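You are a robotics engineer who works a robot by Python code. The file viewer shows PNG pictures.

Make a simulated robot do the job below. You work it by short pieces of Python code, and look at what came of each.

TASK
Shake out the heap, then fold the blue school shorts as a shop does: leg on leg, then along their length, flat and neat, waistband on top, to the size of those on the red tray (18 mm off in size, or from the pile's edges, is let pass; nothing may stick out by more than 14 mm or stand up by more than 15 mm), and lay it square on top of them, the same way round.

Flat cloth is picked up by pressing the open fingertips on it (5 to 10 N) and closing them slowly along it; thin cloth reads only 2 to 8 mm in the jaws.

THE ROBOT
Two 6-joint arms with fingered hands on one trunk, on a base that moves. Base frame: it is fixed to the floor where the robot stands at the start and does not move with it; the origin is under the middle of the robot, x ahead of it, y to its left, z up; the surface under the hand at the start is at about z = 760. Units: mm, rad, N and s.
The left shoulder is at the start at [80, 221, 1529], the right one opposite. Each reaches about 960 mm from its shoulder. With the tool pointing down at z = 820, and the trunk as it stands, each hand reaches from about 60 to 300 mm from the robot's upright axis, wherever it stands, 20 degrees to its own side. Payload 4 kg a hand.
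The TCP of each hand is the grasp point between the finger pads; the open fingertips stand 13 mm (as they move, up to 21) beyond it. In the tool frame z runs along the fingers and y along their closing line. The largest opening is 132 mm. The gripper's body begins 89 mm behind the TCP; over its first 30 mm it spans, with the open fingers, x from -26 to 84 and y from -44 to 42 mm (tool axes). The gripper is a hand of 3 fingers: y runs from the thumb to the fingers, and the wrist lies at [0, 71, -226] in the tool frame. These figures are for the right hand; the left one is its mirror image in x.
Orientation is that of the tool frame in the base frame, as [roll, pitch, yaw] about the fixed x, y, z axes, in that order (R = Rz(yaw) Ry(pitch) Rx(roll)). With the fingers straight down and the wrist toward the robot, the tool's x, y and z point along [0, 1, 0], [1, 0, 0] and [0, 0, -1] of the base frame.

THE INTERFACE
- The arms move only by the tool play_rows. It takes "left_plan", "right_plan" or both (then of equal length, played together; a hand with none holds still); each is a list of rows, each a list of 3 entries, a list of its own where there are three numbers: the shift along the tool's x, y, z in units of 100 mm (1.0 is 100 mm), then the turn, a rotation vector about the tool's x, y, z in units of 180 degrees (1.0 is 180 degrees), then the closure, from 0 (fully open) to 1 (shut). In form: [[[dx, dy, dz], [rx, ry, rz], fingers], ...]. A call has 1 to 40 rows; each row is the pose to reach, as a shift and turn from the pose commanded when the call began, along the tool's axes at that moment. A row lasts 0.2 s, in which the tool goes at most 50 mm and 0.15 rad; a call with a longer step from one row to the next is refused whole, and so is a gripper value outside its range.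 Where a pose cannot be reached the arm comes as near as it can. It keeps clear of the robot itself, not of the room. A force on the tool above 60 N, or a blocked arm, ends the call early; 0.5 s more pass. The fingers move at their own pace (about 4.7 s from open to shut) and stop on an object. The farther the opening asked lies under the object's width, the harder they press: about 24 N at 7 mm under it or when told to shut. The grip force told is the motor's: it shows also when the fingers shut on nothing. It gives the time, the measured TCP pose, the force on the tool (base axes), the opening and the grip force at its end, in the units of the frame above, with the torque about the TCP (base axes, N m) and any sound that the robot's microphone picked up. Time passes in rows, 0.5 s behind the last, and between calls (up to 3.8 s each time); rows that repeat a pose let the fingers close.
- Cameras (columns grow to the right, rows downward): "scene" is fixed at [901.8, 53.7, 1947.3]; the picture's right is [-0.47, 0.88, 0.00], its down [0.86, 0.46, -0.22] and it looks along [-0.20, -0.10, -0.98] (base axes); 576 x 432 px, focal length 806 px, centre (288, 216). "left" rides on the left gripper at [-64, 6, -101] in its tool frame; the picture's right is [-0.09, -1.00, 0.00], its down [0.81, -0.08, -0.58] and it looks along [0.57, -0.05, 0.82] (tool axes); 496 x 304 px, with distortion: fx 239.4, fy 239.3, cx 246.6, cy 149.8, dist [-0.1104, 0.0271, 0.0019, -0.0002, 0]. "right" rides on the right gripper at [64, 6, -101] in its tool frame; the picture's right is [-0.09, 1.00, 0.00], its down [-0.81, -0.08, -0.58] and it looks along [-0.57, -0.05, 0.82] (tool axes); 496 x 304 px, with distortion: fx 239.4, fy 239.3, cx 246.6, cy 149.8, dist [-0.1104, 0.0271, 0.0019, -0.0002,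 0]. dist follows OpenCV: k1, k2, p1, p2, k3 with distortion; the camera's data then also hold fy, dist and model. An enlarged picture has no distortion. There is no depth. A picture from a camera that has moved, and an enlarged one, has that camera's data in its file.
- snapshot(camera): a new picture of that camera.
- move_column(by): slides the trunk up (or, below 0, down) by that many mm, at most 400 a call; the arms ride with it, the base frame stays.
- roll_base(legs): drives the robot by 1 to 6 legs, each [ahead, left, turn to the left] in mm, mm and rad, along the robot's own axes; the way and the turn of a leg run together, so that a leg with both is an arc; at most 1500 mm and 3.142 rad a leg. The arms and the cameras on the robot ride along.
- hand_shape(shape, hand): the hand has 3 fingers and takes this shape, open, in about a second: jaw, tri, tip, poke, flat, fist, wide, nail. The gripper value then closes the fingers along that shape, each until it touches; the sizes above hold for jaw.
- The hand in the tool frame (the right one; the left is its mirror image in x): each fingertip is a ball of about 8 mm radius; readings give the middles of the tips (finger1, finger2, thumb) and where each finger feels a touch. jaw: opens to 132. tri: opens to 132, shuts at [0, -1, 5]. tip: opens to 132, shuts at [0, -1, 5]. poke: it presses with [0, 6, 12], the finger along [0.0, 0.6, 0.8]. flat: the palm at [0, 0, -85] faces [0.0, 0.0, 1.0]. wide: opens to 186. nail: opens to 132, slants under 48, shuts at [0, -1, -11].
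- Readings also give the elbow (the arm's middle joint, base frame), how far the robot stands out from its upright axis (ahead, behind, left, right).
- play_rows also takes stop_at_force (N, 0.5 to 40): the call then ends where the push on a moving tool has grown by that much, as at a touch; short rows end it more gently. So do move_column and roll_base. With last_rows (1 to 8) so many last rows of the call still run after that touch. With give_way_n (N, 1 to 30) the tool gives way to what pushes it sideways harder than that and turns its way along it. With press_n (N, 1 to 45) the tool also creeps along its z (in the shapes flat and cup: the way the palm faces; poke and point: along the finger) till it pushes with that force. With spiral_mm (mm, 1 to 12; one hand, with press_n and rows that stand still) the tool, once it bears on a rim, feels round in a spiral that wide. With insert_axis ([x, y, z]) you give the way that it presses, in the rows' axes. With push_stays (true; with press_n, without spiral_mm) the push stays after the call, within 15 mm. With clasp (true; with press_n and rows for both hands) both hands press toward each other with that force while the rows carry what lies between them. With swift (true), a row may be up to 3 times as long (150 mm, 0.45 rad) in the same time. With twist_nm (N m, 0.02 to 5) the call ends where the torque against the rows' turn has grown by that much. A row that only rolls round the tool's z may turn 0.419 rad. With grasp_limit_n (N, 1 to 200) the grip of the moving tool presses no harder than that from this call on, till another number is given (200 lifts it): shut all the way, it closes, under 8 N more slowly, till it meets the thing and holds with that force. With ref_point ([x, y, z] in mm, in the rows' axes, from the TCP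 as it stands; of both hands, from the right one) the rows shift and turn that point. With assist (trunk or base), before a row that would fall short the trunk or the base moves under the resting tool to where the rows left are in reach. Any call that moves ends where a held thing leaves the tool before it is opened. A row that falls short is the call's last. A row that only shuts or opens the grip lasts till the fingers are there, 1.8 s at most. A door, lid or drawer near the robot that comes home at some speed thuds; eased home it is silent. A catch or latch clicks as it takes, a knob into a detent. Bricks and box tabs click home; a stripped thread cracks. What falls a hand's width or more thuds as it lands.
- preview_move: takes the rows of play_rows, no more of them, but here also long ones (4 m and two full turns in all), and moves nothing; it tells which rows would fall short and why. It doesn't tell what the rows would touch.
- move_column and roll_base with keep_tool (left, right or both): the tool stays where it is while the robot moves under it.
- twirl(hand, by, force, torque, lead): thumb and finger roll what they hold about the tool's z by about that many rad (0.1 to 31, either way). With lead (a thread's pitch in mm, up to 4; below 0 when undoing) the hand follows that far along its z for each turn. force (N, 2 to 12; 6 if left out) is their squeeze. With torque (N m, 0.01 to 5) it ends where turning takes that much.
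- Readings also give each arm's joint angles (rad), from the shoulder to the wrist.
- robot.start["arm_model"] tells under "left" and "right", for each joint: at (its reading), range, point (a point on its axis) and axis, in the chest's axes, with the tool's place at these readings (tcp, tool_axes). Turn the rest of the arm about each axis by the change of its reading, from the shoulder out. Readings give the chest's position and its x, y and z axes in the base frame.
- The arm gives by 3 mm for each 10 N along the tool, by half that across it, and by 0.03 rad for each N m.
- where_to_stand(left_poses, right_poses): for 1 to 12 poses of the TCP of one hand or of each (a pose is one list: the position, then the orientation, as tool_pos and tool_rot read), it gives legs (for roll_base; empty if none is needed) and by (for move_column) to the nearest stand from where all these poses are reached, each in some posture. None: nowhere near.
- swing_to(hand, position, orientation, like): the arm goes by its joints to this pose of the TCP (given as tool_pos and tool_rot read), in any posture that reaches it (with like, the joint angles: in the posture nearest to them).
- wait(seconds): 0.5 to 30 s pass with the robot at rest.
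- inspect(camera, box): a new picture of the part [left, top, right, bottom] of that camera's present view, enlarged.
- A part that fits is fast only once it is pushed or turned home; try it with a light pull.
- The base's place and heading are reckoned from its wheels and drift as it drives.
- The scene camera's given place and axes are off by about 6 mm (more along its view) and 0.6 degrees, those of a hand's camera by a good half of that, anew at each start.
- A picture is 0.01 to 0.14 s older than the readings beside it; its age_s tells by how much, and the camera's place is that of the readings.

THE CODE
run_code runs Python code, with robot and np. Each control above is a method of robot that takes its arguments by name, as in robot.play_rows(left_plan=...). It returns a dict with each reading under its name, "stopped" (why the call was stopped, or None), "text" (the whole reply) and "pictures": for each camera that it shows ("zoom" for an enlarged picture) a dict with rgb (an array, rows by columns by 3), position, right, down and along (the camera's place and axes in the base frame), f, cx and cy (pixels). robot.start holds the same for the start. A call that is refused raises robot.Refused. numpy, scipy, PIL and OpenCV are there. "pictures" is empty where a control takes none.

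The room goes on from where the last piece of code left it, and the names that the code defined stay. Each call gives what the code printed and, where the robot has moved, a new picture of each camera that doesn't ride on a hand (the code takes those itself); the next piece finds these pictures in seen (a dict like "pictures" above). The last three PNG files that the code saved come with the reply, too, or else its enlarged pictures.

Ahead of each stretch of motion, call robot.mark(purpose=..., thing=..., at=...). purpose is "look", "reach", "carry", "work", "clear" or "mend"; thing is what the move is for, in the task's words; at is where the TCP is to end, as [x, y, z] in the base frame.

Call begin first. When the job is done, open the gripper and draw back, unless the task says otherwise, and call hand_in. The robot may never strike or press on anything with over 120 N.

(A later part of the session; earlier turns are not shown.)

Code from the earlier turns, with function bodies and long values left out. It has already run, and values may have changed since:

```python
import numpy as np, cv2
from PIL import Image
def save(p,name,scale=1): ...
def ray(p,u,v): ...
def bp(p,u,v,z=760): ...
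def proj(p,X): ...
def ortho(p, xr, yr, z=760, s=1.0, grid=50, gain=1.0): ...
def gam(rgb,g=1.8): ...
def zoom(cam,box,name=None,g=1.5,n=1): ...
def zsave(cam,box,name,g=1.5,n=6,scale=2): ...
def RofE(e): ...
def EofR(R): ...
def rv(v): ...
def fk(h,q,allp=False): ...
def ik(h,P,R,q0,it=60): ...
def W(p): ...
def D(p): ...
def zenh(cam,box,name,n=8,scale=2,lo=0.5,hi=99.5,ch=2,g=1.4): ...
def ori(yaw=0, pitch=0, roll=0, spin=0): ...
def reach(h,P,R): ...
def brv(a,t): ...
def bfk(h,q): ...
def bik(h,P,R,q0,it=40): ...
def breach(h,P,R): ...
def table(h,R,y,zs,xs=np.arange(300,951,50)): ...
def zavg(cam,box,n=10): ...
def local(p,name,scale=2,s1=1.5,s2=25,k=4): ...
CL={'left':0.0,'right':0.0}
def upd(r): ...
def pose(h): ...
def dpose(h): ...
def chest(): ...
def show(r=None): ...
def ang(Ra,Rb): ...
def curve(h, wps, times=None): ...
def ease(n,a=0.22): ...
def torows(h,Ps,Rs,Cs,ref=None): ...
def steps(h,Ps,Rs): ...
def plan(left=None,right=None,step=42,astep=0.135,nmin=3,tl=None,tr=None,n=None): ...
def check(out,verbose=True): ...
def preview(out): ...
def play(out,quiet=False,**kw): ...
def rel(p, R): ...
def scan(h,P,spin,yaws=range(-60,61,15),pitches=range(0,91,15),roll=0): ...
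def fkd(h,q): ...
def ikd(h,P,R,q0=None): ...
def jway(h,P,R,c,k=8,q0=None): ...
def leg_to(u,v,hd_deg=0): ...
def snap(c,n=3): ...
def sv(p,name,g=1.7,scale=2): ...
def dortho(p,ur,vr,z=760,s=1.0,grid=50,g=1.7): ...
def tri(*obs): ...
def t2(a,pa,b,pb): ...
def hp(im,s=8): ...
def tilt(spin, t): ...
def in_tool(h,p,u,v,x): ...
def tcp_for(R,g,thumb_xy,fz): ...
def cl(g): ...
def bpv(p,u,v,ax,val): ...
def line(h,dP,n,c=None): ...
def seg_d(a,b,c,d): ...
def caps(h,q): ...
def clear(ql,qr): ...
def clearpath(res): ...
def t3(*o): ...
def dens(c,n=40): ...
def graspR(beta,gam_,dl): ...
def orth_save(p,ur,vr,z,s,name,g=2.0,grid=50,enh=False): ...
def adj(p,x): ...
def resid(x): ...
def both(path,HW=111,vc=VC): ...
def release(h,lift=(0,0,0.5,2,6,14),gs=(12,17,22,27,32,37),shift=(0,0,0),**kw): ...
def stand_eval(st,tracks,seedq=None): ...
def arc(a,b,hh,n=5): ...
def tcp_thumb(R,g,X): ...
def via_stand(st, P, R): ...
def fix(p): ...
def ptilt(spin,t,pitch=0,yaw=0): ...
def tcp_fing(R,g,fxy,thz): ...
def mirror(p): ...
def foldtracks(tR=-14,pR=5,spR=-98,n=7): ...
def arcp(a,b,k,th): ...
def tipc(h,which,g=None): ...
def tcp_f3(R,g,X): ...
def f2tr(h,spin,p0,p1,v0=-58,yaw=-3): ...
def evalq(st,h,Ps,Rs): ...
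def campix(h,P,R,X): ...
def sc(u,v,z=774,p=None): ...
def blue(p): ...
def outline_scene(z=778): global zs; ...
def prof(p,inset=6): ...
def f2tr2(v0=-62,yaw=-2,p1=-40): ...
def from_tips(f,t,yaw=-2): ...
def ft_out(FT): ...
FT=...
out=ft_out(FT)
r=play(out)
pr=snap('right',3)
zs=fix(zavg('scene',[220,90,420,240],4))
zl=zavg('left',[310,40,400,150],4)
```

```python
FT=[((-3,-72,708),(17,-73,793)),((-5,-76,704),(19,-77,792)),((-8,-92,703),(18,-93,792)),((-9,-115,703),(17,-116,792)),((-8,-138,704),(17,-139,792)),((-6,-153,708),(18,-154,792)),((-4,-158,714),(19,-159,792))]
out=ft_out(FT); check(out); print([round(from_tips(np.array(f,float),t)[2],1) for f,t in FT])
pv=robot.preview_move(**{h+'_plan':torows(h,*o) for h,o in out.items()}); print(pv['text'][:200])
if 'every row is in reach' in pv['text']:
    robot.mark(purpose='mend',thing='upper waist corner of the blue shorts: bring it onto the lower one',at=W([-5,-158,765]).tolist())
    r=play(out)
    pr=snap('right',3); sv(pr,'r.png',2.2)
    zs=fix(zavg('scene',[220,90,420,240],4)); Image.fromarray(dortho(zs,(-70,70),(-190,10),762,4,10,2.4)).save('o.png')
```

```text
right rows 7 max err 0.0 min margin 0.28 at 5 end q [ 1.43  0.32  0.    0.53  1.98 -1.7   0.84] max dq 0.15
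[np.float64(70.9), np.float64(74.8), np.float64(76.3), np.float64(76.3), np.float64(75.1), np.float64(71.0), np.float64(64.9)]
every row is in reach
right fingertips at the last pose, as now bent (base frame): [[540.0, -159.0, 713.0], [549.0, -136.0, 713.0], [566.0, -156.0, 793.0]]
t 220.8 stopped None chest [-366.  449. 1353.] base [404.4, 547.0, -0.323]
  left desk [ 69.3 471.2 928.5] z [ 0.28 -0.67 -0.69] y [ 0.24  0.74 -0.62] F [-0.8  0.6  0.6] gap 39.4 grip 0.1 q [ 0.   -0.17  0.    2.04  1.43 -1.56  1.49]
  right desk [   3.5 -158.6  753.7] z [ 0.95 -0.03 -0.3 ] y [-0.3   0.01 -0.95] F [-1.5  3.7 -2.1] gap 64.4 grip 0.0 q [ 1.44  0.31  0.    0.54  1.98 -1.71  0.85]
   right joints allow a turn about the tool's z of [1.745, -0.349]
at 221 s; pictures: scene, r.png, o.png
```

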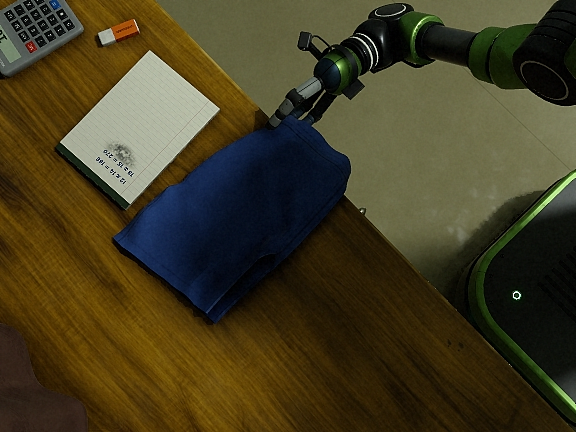

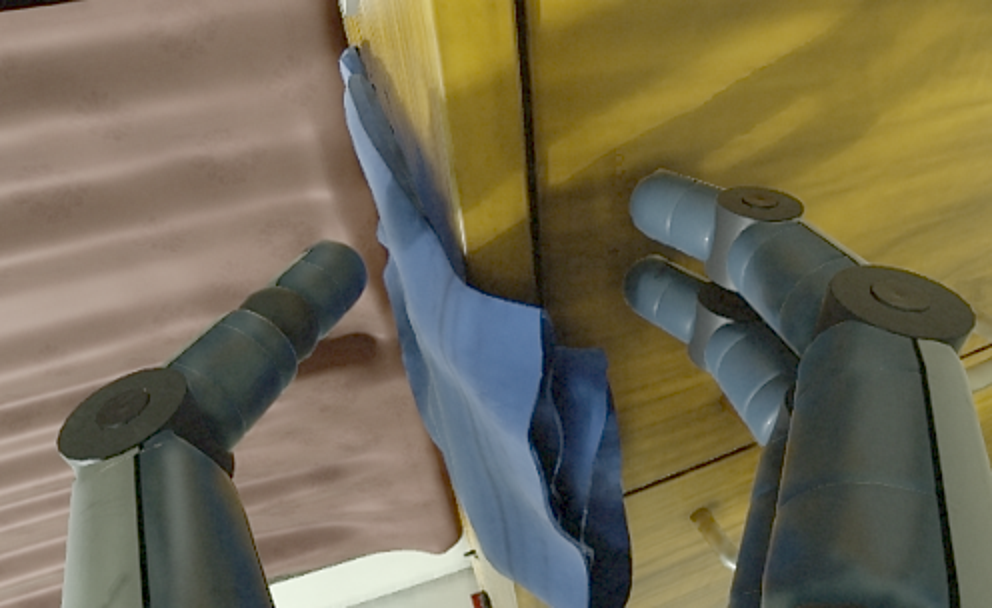

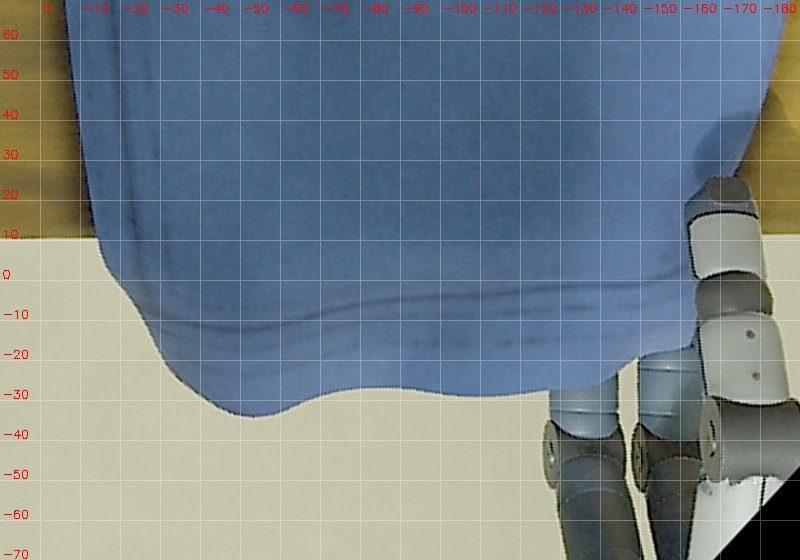

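```python
print('top corner',t3((pr,(543,308)),sc(-16.5,-163,762)))
print('bottom corner',[bpv(pr,605/2,352/2,0,u_).tolist() for u_ in (5,-5,-15,-25)])
print('bottom side at lip',[bpv(pr,555/2,347/2,0,u_).tolist() for u_ in (5,0,-5)])
print('top side at edge',bpv(pr,467/2,284/2,0,10))
```

```text
top corner (array([ -20.1, -165.1,  750. ]), [1.3, 1.3])
bottom corner [[5.0, -122.4, 720.7], [-5.0, -132.0, 726.4], [-15.0, -141.6, 732.0], [-25.0, -151.3, 737.7]]
bottom side at lip [[5.0, -130.0, 737.2], [0.0, -134.5, 739.3], [-5.0, -138.9, 741.3]]
top side at edge [  10.  -155.1  759.2]
at 221 s; pictures: none, as the robot has not moved
```

```python
Rc=ori(yaw=-2,pitch=74,spin=180)
G=np.array([59,53.5,48,42.5,37,31.5,26,20.5,15,9.5,4,0,0.])
zf=np.array([720,726,732,738,743,747,750,752,753.5,754.5,755,755,755.]); uf=np.array([-3,-3,-3,-3,-3,-3.5,-4,-4.5,-5,-5,-5,-5,-5.])
Ps=np.array([tcp_f3(Rc,max(g,5),(u_,-159,z_)) for g,u_,z_ in zip(G,uf,zf)])
out={'right':(Ps,np.array([Rc]*len(Ps)),np.array([cl(g) for g in G]))}; check(out)
r=play(out)
pr=snap('right',3); sv(pr,'r.png',2.2)
```

```text
right rows 13 max err 0.0 min margin 0.28 at 0 end q [ 1.46  0.27  0.    0.64  1.99 -1.71  0.9 ] max dq 0.05
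t 224.1 stopped None chest [-366.  449. 1353.] base [404.4, 547.0, -0.323]
  left desk [ 69.4 471.4 928.5] z [ 0.28 -0.67 -0.69] y [ 0.24  0.74 -0.62] F [-0.7  1.   0.6] gap 39.4 grip 0.0 q [ 0.   -0.17  0.    2.04  1.43 -1.56  1.49]
  right desk [  -7.5 -158.8  766.1] z [ 0.96 -0.04 -0.28] y [-0.28  0.01 -0.96] F [-0.7  3.6 -3.1] gap 4.3 grip 24.2 q [ 1.47  0.26  0.    0.65  1.99 -1.71  0.91]
   left_mean force [-0.33, 0.86, 0.35]
   right_mean force [0.33, 3.54, -2.88]
   right joints allow a turn about the tool's z of [1.571, -4.363]
at 224 s; pictures: scene, r.png
```

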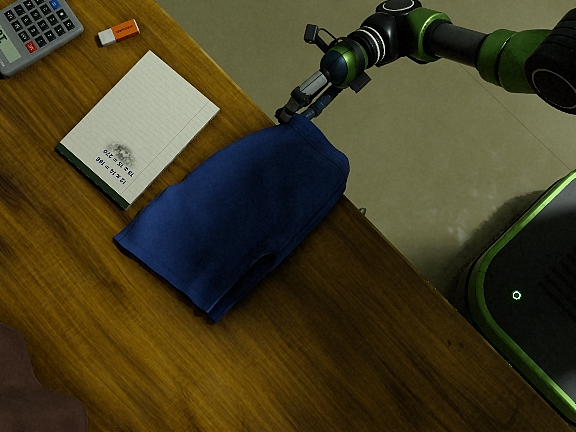

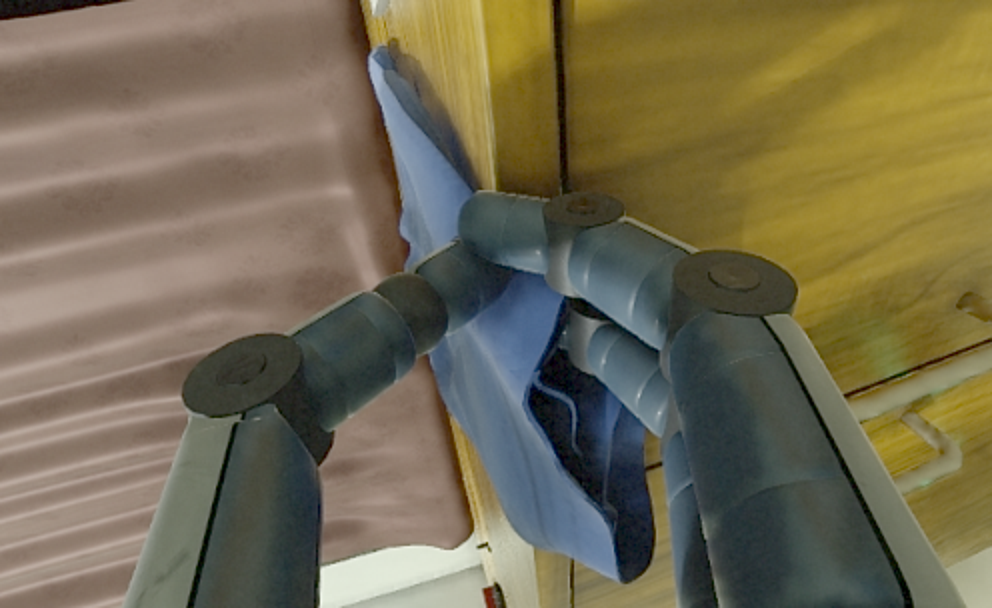

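```python
out=plan(right=[((-5,-152,795),Rc,1.0),((-2,-128,815),Rc,1.0),((-5,-112,800),Rc,1.0),((-9,-120,780),Rc,1.0)],step=16); check(out)
r=play(out)
pr=snap('right',3); sv(pr,'r.png',2.2)
zs=fix(zavg('scene',[90,90,480,382],4)); Image.fromarray(dortho(zs,(-70,350),(-260,80),768,2.4,20,2.4)).save('o.png')
zl=zavg('left',[310,20,400,130],4); sv(zl,'l.png',2.4)
```

```text
right rows 10 max err 0.0 min margin 0.31 at 0 end q [ 1.45  0.08  0.    0.95  2.01 -1.65  1.01] max dq 0.11
t 226.7 stopped None chest [-366.  449. 1353.] base [404.4, 547.0, -0.323]
  left desk [ 69.3 471.3 928.6] z [ 0.28 -0.67 -0.69] y [ 0.24  0.74 -0.62] F [-0.5  1.   0.3] gap 39.4 grip 0.2 q [ 0.   -0.17  0.    2.04  1.43 -1.56  1.49]
  right desk [  -8.9 -119.9  780.7] z [ 0.96 -0.03 -0.27] y [-0.27  0.01 -0.96] F [-1.   4.1 -2.9] gap 4.3 grip 23.8 q [ 1.46  0.09  0.    0.95  2.01 -1.67  1.02]
   right joints allow a turn about the tool's z of [1.571, -4.363]
at 227 s; pictures: scene, r.png, o.png, l.png
```

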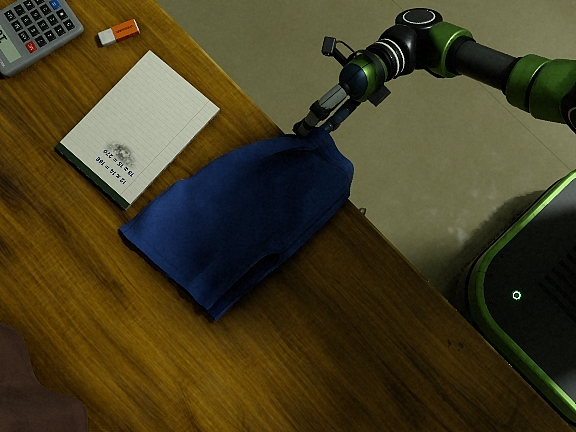

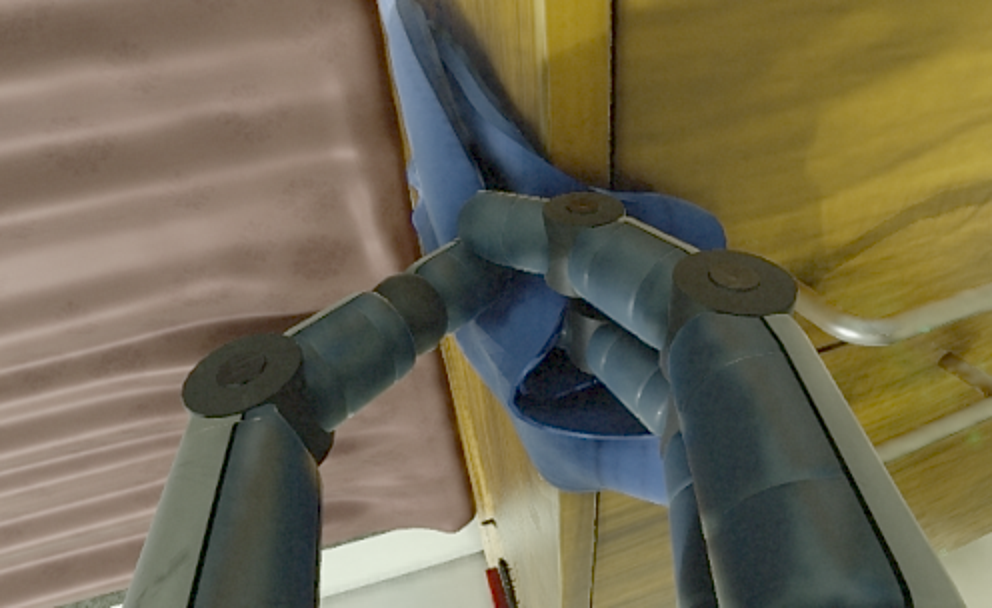

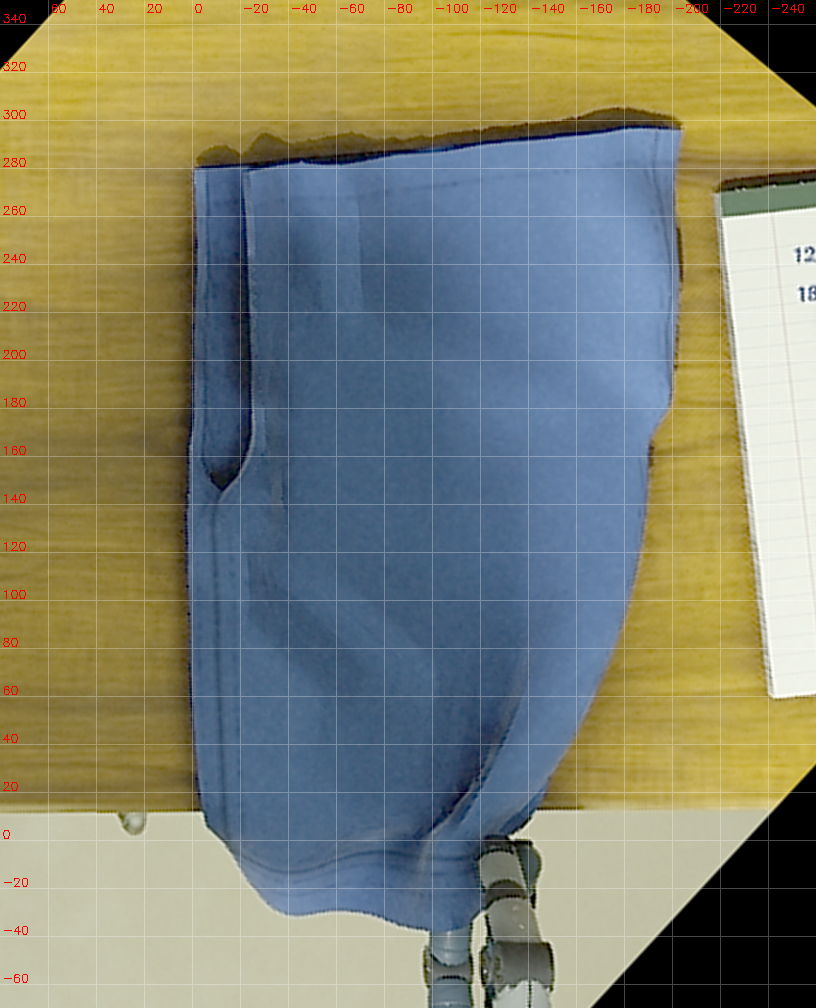

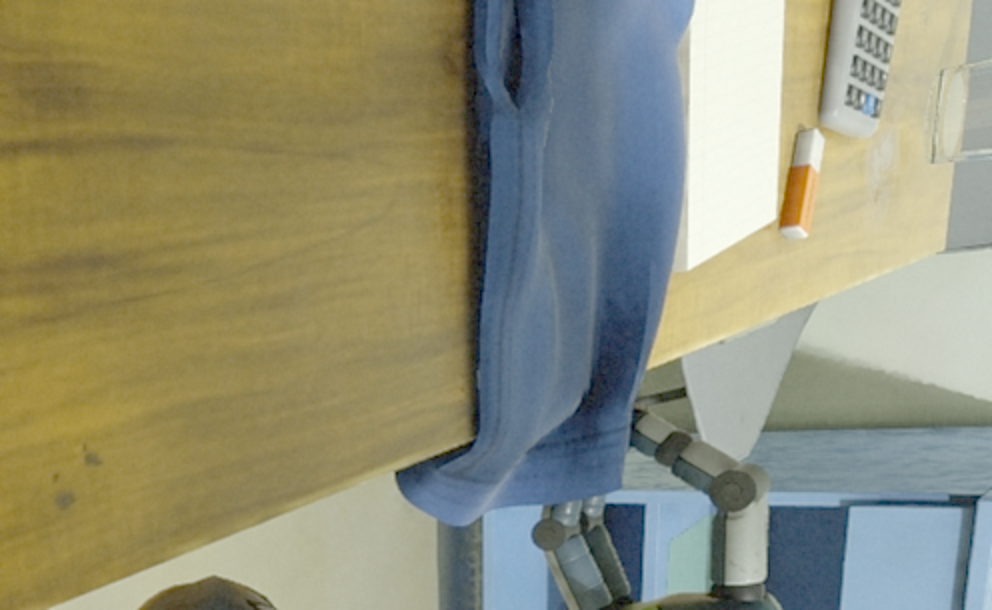

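```python
f0=tipc('right','f',4); print(f0)
G=np.array([9,14,19.5,25,30.5,36,41.5,47,52.])
F=np.array([f0+d for d in ((0,0,-2),(-1,0,-4),(-4,0,-7),(-9,0,-10),(-15,0,-13),(-22,0,-16),(-30,0,-19),(-38,0,-22),(-45,0,-24))])
Ps=np.array([tcp_f3(Rc,g,X) for g,X in zip(G,F)])
out={'right':(Ps,np.array([Rc]*len(Ps)),np.array([cl(g) for g in G]))}; check(out)
robot.mark(purpose='clear',thing='upper waist corner of the blue shorts',at=W(Ps[-1]).tolist())
r=play(out)
pr=snap('right',3); sv(pr,'r.png',2.2)
zs=fix(zavg('scene',[90,90,480,382],4)); Image.fromarray(dortho(zs,(-70,350),(-260,80),768,2.4,20,2.4)).save('o.png')
zl=zavg('left',[310,20,400,130],4); sv(zl,'l.png',2.4)
```

```text
[  -6.52567675 -119.97831589  769.85338152]
right rows 9 max err 0.0 min margin 0.27 at 8 end q [ 1.56  0.08  0.    0.96  1.96 -1.74  1.05] max dq 0.02
t 229.4 stopped None chest [-366.  449. 1353.] base [404.4, 547.0, -0.323]
  left desk [ 69.2 471.5 928.6] z [ 0.28 -0.67 -0.69] y [ 0.24  0.74 -0.62] F [-0.5  0.8  0.5] gap 39.4 grip 0.0 q [ 0.   -0.17  0.    2.04  1.43 -1.56  1.49]
  right desk [ -47.9 -120.   779.5] z [ 0.96 -0.04 -0.27] y [-0.27  0.01 -0.96] F [-0.4  2.9 -2.7] gap 51.1 grip 0.0 q [ 1.58  0.08  0.    0.96  1.96 -1.75  1.06]
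   right joints allow a turn about the tool's z of [1.571, -0.524]
at 230 s; pictures: scene, r.png, o.png, l.png
```

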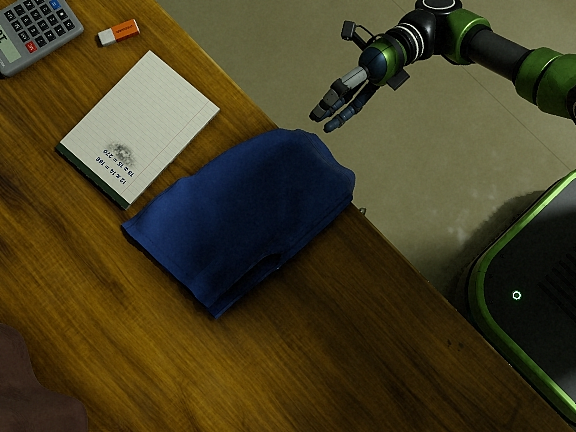

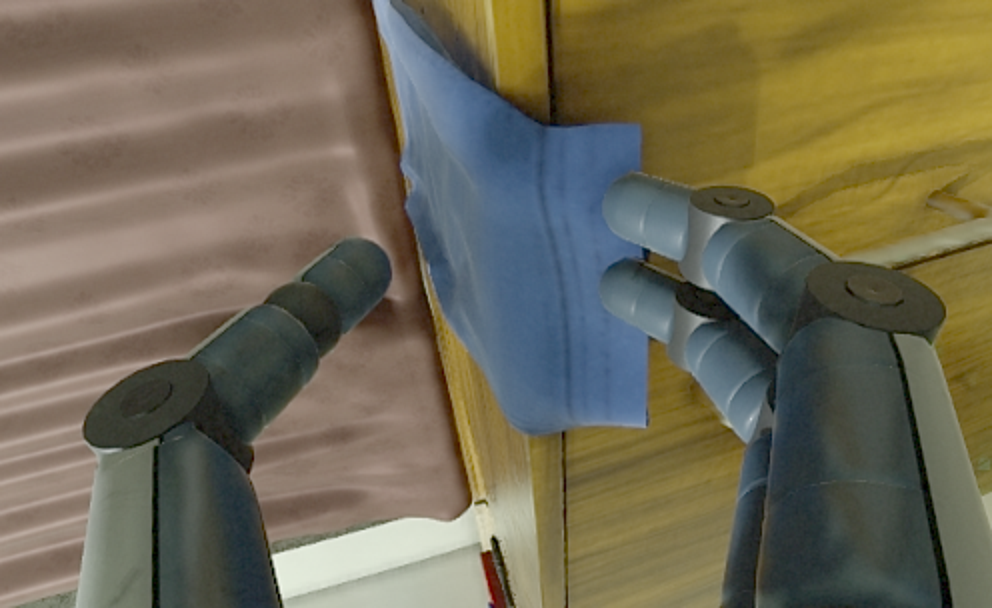

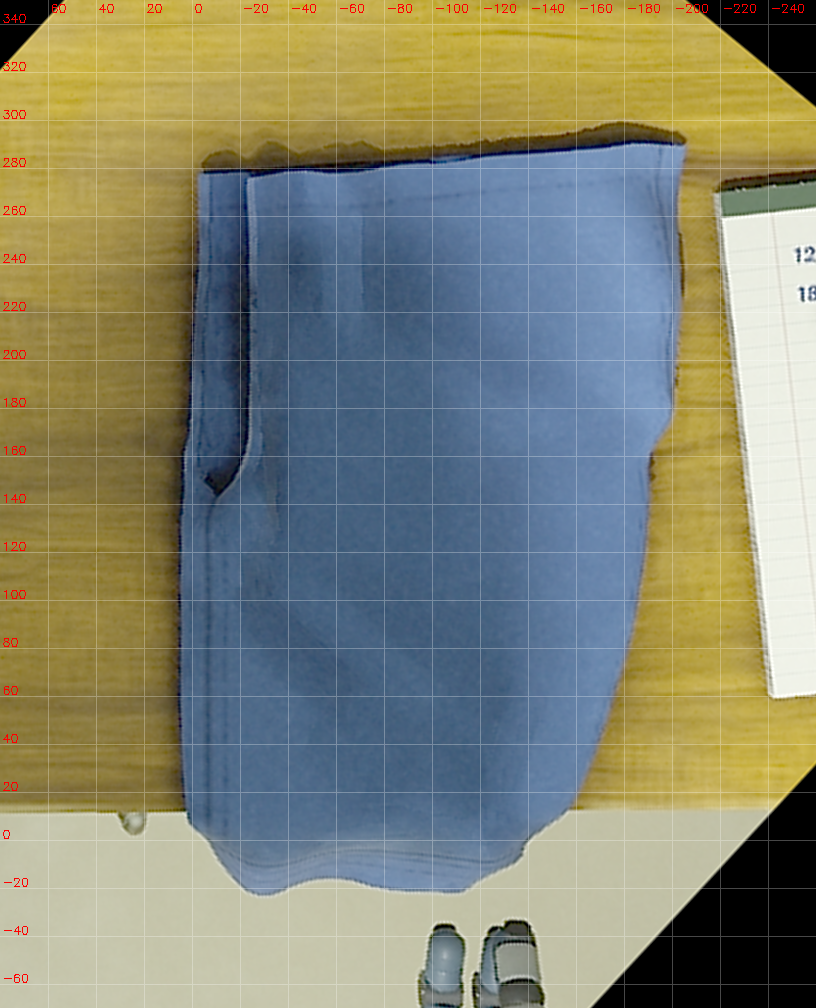

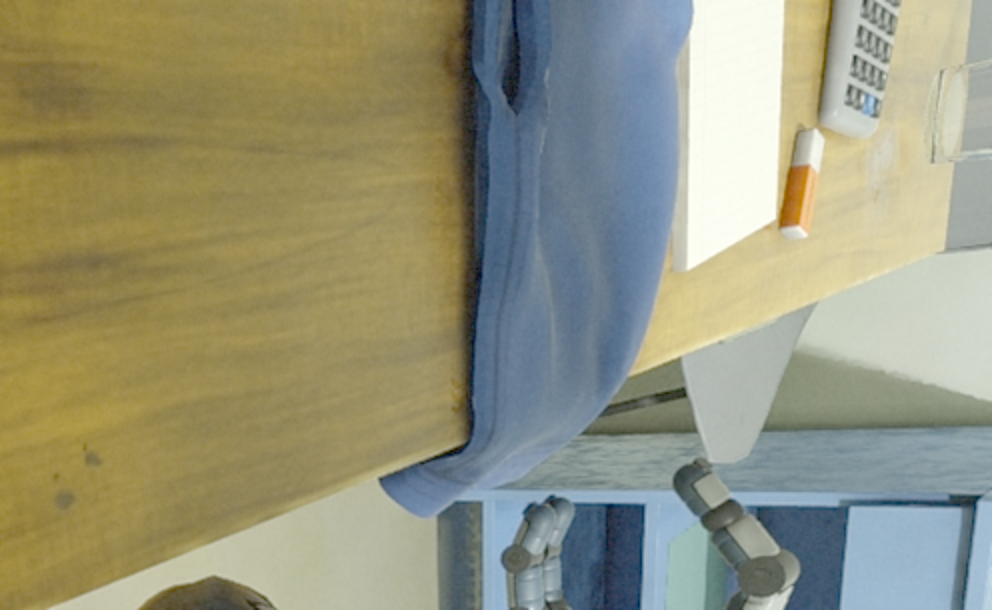

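```python
def relay_tracks():
    L=[(5,-128,776),(8,-95,835),(12,-10,880),(14,50,870),(8,-70,845),(5,-100,785)]
    RLs=[ptilt(88,t,pitch=-4) for t in (-10,-10,-6,-4,-12,-18)]
    Rr=[(305,-192,776),(310,-140,860),(318,-20,920),(322,45,905),(310,-120,865),(305,-188,785)]
    RRs=[ptilt(-92,t,pitch=10) for t in (10,18,14,8,25,30)]
    return {'left':(np.array(L,float),RLs),'right':(np.array(Rr,float),RRs)}
tr=relay_tracks(); best=[]
for u in (-335,-360,-385):
  for v in (-160,-110,-60,0,60,120):
    for hd in (0,12,24,36):
      for hz in (1353,):
        e=stand_eval((u,v,hd,hz),tr)
        if e and e[1]>-0.35: best.append((-min(e[0],0.25),-min(e[2],90),-v,u,hd,hz,e[0],e[1],e[2]))
best.sort(); print(len(best)); [print([float(x) for x in b[2:]]) for b in best[:25]]
```

```text
51
[-60.0, -335.0, 0.0, 1353.0, 0.28, -0.05, 24.0]
[-60.0, -385.0, 12.0, 1353.0, 0.27, 0.18, 17.0]
[-60.0, -360.0, 12.0, 1353.0, 0.23, 0.12, 9.0]
[0.0, -335.0, 0.0, 1353.0, 0.2, -0.12, 48.0]
[0.0, -385.0, 24.0, 1353.0, 0.2, 0.24, 18.0]
[0.0, -385.0, 12.0, 1353.0, 0.19, 0.12, 42.0]
[0.0, -360.0, 12.0, 1353.0, 0.19, 0.06, 34.0]
[0.0, -335.0, 12.0, 1353.0, 0.19, 0.0, 28.0]
[0.0, -360.0, 24.0, 1353.0, 0.19, 0.18, 10.0]
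[-60.0, -335.0, 12.0, 1353.0, 0.19, 0.07, 1.0]
[0.0, -360.0, 0.0, 1353.0, 0.18, -0.06, 56.0]
[-60.0, -360.0, 0.0, 1353.0, 0.18, 0.0, 31.0]
[0.0, -335.0, 24.0, 1353.0, 0.18, 0.12, 4.0]
[-120.0, -335.0, 0.0, 1353.0, 0.18, 0.04, -1.0]
[-60.0, -385.0, 24.0, 1353.0, 0.18, 0.29, -8.0]
[-120.0, -360.0, 12.0, 1353.0, 0.16, 0.2, -17.0]
[0.0, -385.0, 36.0, 1353.0, 0.15, 0.29, -9.0]
[60.0, -385.0, 36.0, 1353.0, 0.13, 0.24, 20.0]
[-60.0, -360.0, 24.0, 1353.0, 0.13, 0.24, -17.0]
[-120.0, -335.0, 12.0, 1353.0, 0.13, 0.15, -26.0]
[60.0, -385.0, 24.0, 1353.0, 0.12, 0.21, 45.0]
[60.0, -360.0, 36.0, 1353.0, 0.12, 0.17, 14.0]
[60.0, -360.0, 24.0, 1353.0, 0.11, 0.15, 40.0]
[0.0, -360.0, 36.0, 1353.0, 0.11, 0.23, -17.0]
[-120.0, -385.0, 24.0, 1353.0, 0.11, 0.36, -34.0]
at 230 s; pictures: none, as the robot has not moved
```

```python
def relay_tracks(pl=-4,pr_=10,tlL=(-10,-10,-6,-4,-12,-18),tlR=(10,18,14,8,25,30)):
    L=[(5,-128,776),(8,-95,835),(12,-10,880),(14,40,870),(8,-70,845),(5,-100,785)]
    Rr=[(305,-192,776),(310,-140,860),(318,-20,920),(322,35,908),(310,-120,865),(305,-188,785)]
    return {'left':(np.array(L,float),[ptilt(88,t,pitch=pl) for t in tlL]),'right':(np.array(Rr,float),[ptilt(-92,t,pitch=pr_) for t in tlR])}
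def ev(st,tr):
    ql,ml=evalq(st,'left',*tr['left']); qr,mr=evalq(st,'right',*tr['right'])
    if min(ml.min(),mr.min())<0: return None
    return ml.round(2),mr.round(2),[clear(a,b) for a,b in zip(ql,qr)],round(min(ql[:,1].min(),qr[:,1].min()),2)
res_=[]
for st in [(u,v,hd,1353) for u in (-340,-380) for v in (-150,-100,-50,0) for hd in (0,15,30)]:
    for pl in (-4,10):
        e=ev(st,relay_tracks(pl=pl,pr_=12,tlL=(-5,-3,2,5,-3,-10),tlR=(10,20,20,18,25,30)))
        if e: res_.append((min(min(e[0].min(),e[1].min())*400,min(c[0] for c in e[2])),st,pl,e))
res_.sort(key=lambda x:-x[0])
for x in res_[:8]: print(round(x[0]),x[1],x[2],x[3][0],x[3][1],[c[0] for c in x[3][2]],x[3][3])
```

```text
95 (-380, -50, 0, 1353) 10 [0.76 0.57 0.36 0.33 0.51 0.67] [0.62 0.51 0.62 0.73 0.52 0.5 ] [95, 105, 124, 149, 121, 137] -0.21
92 (-380, -100, 15, 1353) 10 [0.7  0.52 0.3  0.24 0.46 0.62] [0.58 0.5  0.62 0.72 0.52 0.46] [92, 104, 129, 154, 122, 124] -0.06
88 (-340, -100, 0, 1353) 10 [0.61 0.41 0.24 0.22 0.36 0.56] [0.64 0.55 0.67 0.78 0.57 0.52] [107, 119, 143, 163, 137, 143] -0.33
87 (-340, -100, 15, 1353) 10 [0.72 0.54 0.31 0.24 0.48 0.63] [0.55 0.47 0.6  0.7  0.5  0.43] [87, 99, 128, 153, 119, 114] -0.16
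84 (-380, -100, 0, 1353) 10 [0.69 0.49 0.3  0.21 0.44 0.63] [0.69 0.59 0.7  0.82 0.6  0.57] [116, 127, 145, 164, 143, 160] -0.22
83 (-340, -50, 0, 1353) 10 [0.7  0.48 0.27 0.27 0.42 0.65] [0.56 0.47 0.59 0.69 0.49 0.44] [83, 95, 120, 145, 112, 117] -0.32
75 (-380, 0, 0, 1353) -4 [0.63 0.47 0.28 0.24 0.41 0.54] [0.56 0.44 0.54 0.65 0.44 0.32] [75, 84, 100, 123, 101, 129] -0.04
72 (-380, 0, 0, 1353) 10 [0.72 0.63 0.41 0.39 0.58 0.7 ] [0.56 0.44 0.54 0.65 0.44 0.32] [72, 78, 102, 128, 97, 127] -0.18
at 230 s; pictures: none, as the robot has not moved
```

```python
st3=(-370,-40,0,1353)
PRa=np.array([238,-95,840.]); RRa=ptilt(-92,4,pitch=12); PLa=np.array([0,-105,850.]); RLa=ptilt(88,-3,pitch=10)
a_=via_stand(st3,PLa,RLa); b_=via_stand(st3,PRa,RRa); print(a_[0],b_[0])
out=plan(left=[(a_[0],a_[1],cl(40))],right=[((-35,-60,830),ori(yaw=-2,pitch=58,spin=-170),cl(45)),((110,150,870),ori(pitch=25,spin=-128),cl(22)),(b_[0],b_[1],cl(8))],step=47)
res=check(out); clearpath(res); print(res['right'][:,1].min(),res['left'][:,1].min())
pv=robot.preview_move(**{h+'_plan':torows(h,*o) for h,o in out.items()}); print(pv['text'][:200])
if 'every row is in reach' in pv['text']:
    robot.mark(purpose='mend',thing='blue shorts: draw them back onto the desk by the legs',at=W(PRa).tolist())
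    r=play(out)
    r=upd(robot.roll_base(legs=[leg_to(*st3[:3])])); show(r)
    pr=snap('right',3); pl=snap('left',3); sv(pr,'r.png',1.8); sv(pl,'l.png',1.8)
    zs=fix(zavg('scene',[90,90,480,382],4)); Image.fromarray(dortho(zs,(-70,350),(-260,80),768,2.4,20,2.4)).save('o.png')
```

```text
[  4.0370289  387.09751579 850.        ] [241.94484989 399.09204418 840.        ]
left rows 21 max err 0.0 min margin 0.42 at 10 end q [-0.72 -0.06  0.    2.04  0.39 -1.43  2.26] max dq 0.07
right rows 21 max err 0.0 min margin 0.28 at 0 end q [-0.16  0.31  0.    1.51  0.72 -1.47  1.74] max dq 0.19
arm gap (22, 'palm', 'fore') at 20 end (22, 'palm', 'fore')
-0.31385972705185966 -0.1947176800992172
every row is in reach
left fingertips at the last pose, as now bent (base frame): [[752.0, 387.0, 849.0], [730.0, 395.0, 845.0], [722.0, 338.0, 844.0]]
right fingertips at the last pose, as now bent (
t 234.7 stopped None chest [-365.  450. 1353.] base [404.4, 547.0, -0.323]
  left desk [  3.9 387.7 849.9] z [ 0.18  0.06 -0.98] y [0.02 1.   0.06] F [0.1 0.3 1.2] gap 39.4 grip 0.1 q [-0.74 -0.08  0.    2.05  0.38 -1.43  2.26]
  right desk [241.1 399.9 839.7] z [ 0.2   0.07 -0.98] y [-0.01 -1.   -0.07] F [-0.2 -0.2 -1.1] gap 6.6 grip 0.0 q [-0.16  0.3   0.    1.53  0.72 -1.48  1.74]
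   left joints allow a turn about the tool's z of [0.873, -0.524]
   right joints allow a turn about the tool's z of [0.873, -0.873]
t 237.8 stopped None chest [-372.  -49. 1353.] base [228.3, 75.3, -0.329]
  left desk [  -3.  -114.1  850.1] z [ 0.18  0.05 -0.98] y [0.02 1.   0.06] F [-0.1 -0.4  1.3] gap 39.4 grip 0.0 q [-0.74 -0.08  0.    2.05  0.38 -1.43  2.26]
  right desk [ 234.5 -103.5  839.5] z [ 0.21  0.07 -0.98] y [-0.01 -1.   -0.07] F [-0.5  0.2  0.1] gap 6.6 grip 0.1 q [-0.16  0.3   0.    1.53  0.72 -1.48  1.74]
at 238 s; pictures: scene, r.png, l.png, o.png
```

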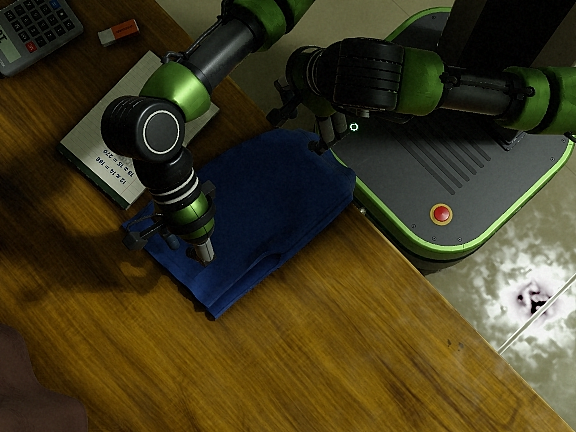

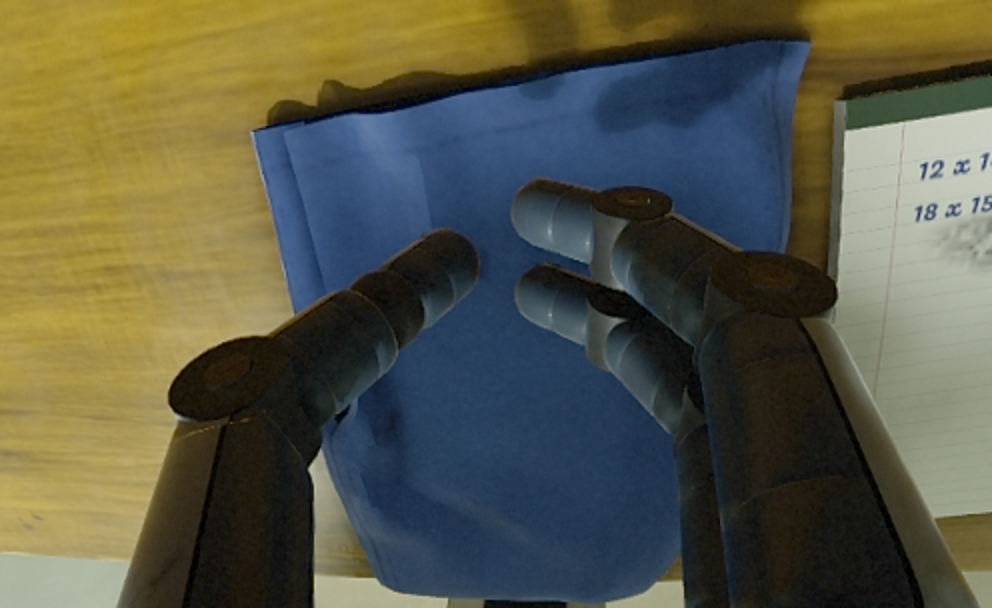

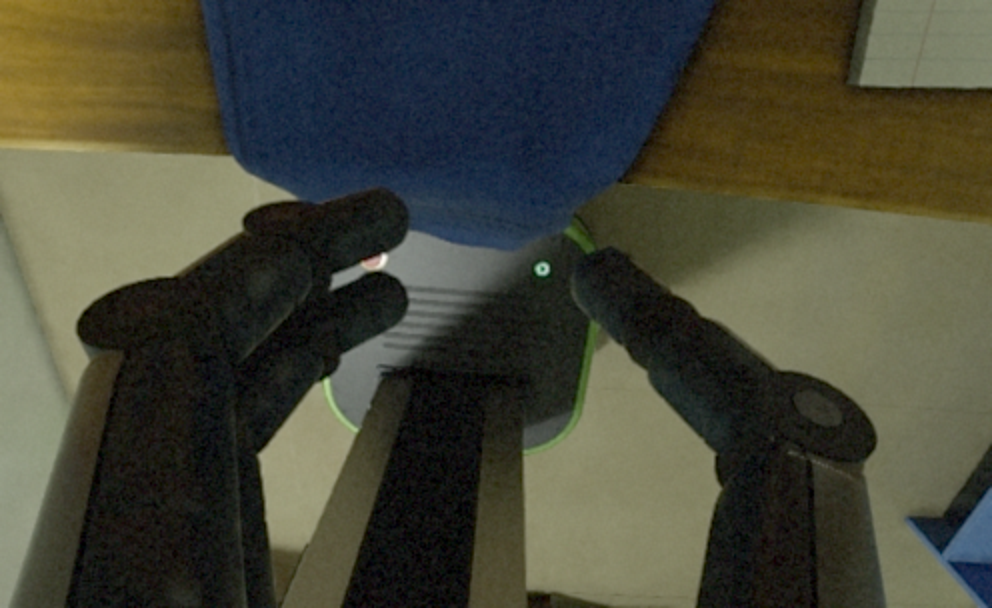

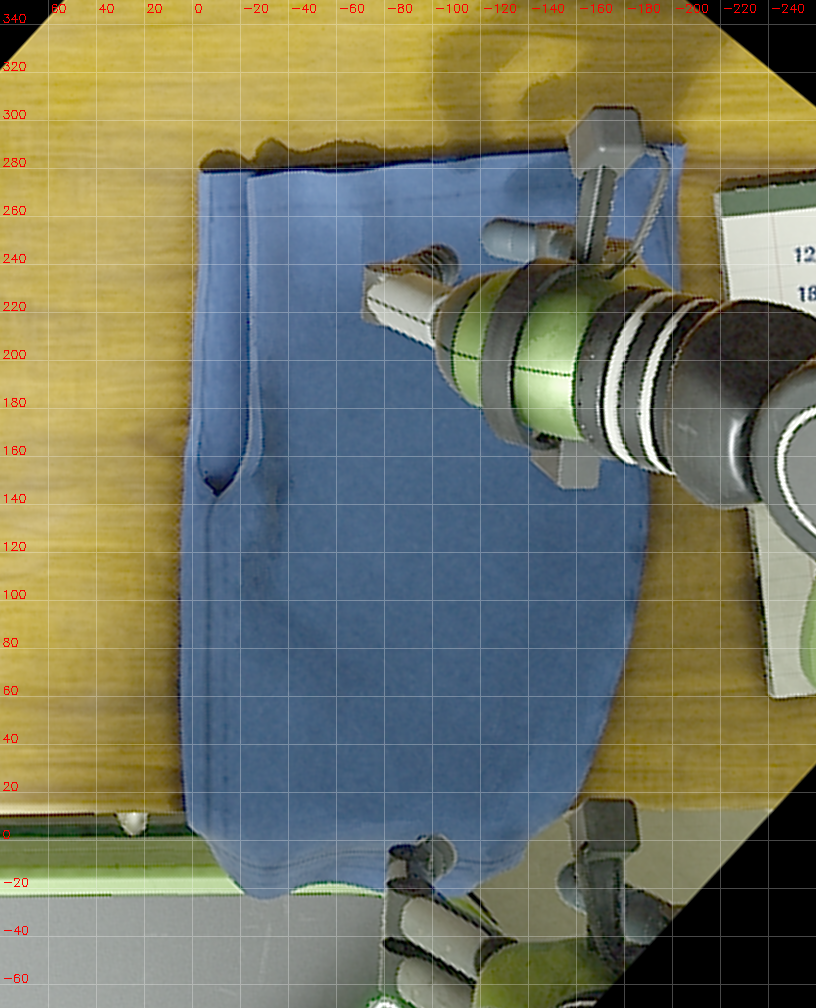

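```python
Rw=ptilt(-92,3,pitch=8)
out=plan(right=[((242,-88,790),Rw,CL['right'])],left=[((-12,-112,825),ptilt(88,-3,pitch=12),cl(36))],step=25)
res=check(out); clearpath(res)
c_=min(clear(a,b)[0] for a,b in zip(res['left'],res['right']))
if c_>15:
    r=play(out,quiet=True)
    r=play({'right':line('right',[0,0,-16],4)},stop_at_force=4)
    P,R=dpose('right')
    r=play({'right':line('right',[34,0,0],6)},press_n=4)
    pr=snap('right',3); pl=snap('left',3); sv(pr,'r.png',1.8); sv(pl,'l.png',1.8)
    zs=fix(zavg('scene',[90,90,480,382],4)); Image.fromarray(dortho(zs,(-70,350),(-260,80),768,2.4,20,2.4)).save('o.png')
```

```text
left rows 3 max err 0.0 min margin 0.53 at 0 end q [-0.76 -0.12  0.    2.01  0.36 -1.33  2.23] max dq 0.04
right rows 3 max err 0.0 min margin 0.56 at 0 end q [-0.19  0.37  0.    1.29  0.72 -1.38  1.7 ] max dq 0.10
arm gap (22, 'palm', 'fore') at 0 end (24, 'cam', 'fore')
t 240.3 stopped stopped in row 4 (right hand): the force on the tool changed by as much as was asked; the commanded pose now lies on the row's line, as far along as the tool got chest [-371.  -51. 1353.] base [228.3, 75.2, -0.329]
  left desk [ -11.8 -112.7  824.8] z [ 0.21  0.06 -0.98] y [0.02 1.   0.06] F [ 0.5 -0.3  1.3] gap 36.3 grip 0.0 q [-0.77 -0.13  0.    2.03  0.35 -1.33  2.25]
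  right desk [242.4 -88.8 779.9] z [ 0.14  0.05 -0.99] y [-0.03 -1.   -0.06] F [ 0.5 -1.   0.6] gap 7.4 grip 0.0 q [-0.2   0.36  0.    1.28  0.72 -1.36  1.7 ]
   right joints allow a turn about the tool's z of [0.873, -1.745]
   stopped in row 4 (right hand) the force on the tool changed by as much as was asked; the commanded pose now lies on the row's line, as far along as the tool got
t 242.1 stopped None chest [-372.  -51. 1353.] base [228.3, 75.2, -0.329]
  left desk [ -12.2 -112.7  824.9] z [ 0.21  0.06 -0.98] y [0.02 1.   0.06] F [ 0.7 -0.5  1. ] gap 36.3 grip 0.0 q [-0.77 -0.13  0.    2.03  0.35 -1.33  2.25]
  right desk [276.1 -89.2 780.5] z [ 0.14  0.05 -0.99] y [-0.03 -1.   -0.06] F [-1.3 -0.2  1.6] gap 6.6 grip 0.1 q [-0.18  0.46  0.    1.12  0.73 -1.33  1.65]
   right joints allow a turn about the tool's z of [0.873, -2.793]
at 242 s; pictures: scene, r.png, l.png, o.png
```

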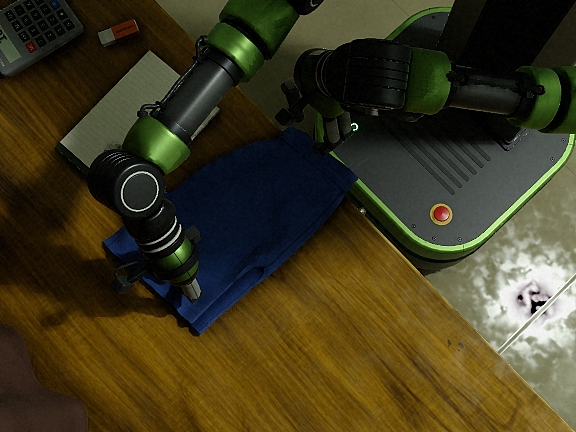

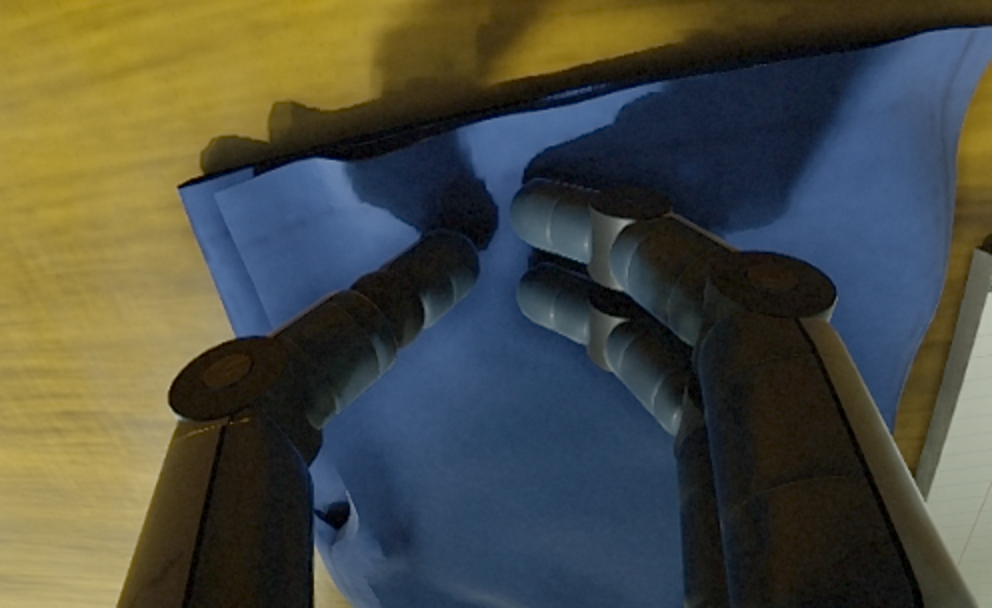

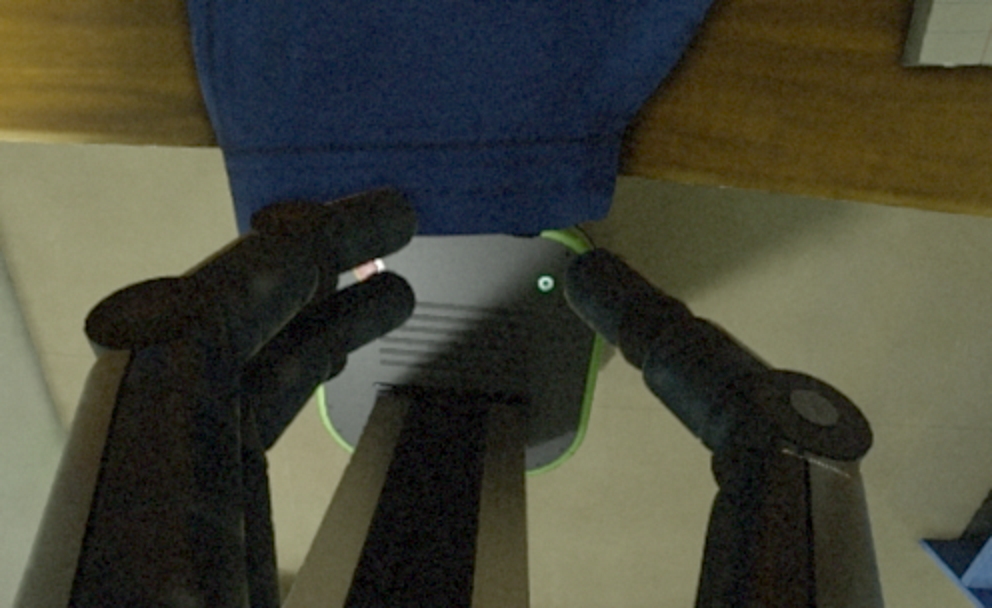

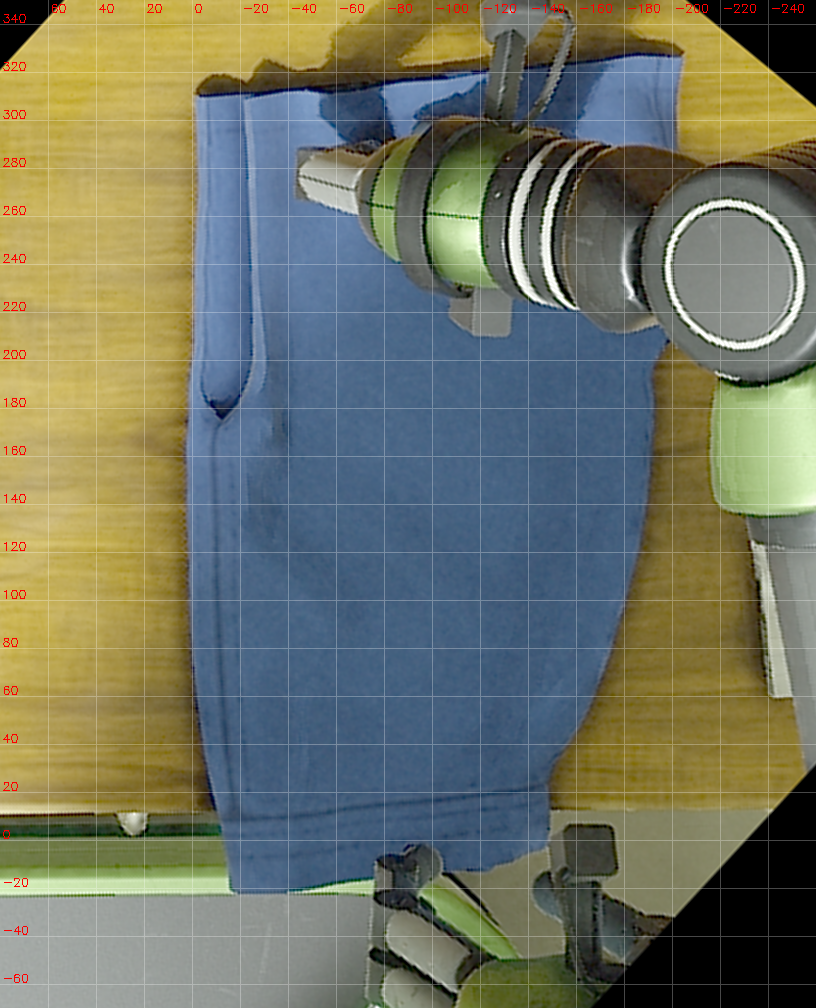

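```python
P,R=dpose('right')
RR1=ptilt(-90,12,pitch=8); RL1=ptilt(90,-12,pitch=8)
out=plan(right=[(P+[0,-4,22],R,cl(12)),((312,-197,812),RR1,cl(34))],left=[((8,-142,805),RL1,cl(34))],step=32)
res=check(out); clearpath(res)
c_=min(clear(a,b)[0] for a,b in zip(res['left'],res['right']))
if c_>20:
    robot.mark(purpose='mend',thing='outer corners of the upper half of the blue shorts',at=W([312,-197,780]).tolist())
    r=play(out)
    pr=snap('right',3); pl=snap('left',3); sv(pr,'r.png',1.8); sv(pl,'l.png',2.0)
    zh=zavg('right',[170,50,300,130],4); sv(zh,'r2.png',2.4)
```

```text
left rows 8 max err 0.0 min margin 0.56 at 0 end q [-0.82  0.06  0.    1.79  0.24 -1.4   2.37] max dq 0.04
right rows 8 max err 0.0 min margin 0.48 at 7 end q [ 0.07  0.59  0.    0.95  0.92 -1.52  1.39] max dq 0.08
arm gap (26, 'wrist', 'fore') at 2 end (57, 'fore', 'upper')
t 244.3 stopped None chest [-371.  -52. 1353.] base [228.3, 75.2, -0.329]
  left desk [   7.8 -142.2  805. ] z [ 0.14  0.21 -0.97] y [-0.03  0.98  0.21] F [0.1 0.  0.8] gap 35.1 grip 0.1 q [-0.83  0.04  0.    1.81  0.23 -1.4   2.37]
  right desk [ 312.3 -196.8  811.1] z [ 0.13  0.21 -0.97] y [ 0.03 -0.98 -0.21] F [-0.2 -0.2 -0.9] gap 30.8 grip 0.1 q [ 0.07  0.57  0.    0.98  0.92 -1.54  1.4 ]
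   left joints allow a turn about the tool's z of [1.047, -0.524]
   right joints allow a turn about the tool's z of [1.396, -4.538]
at 244 s; pictures: scene, r.png, l.png, r2.png
```

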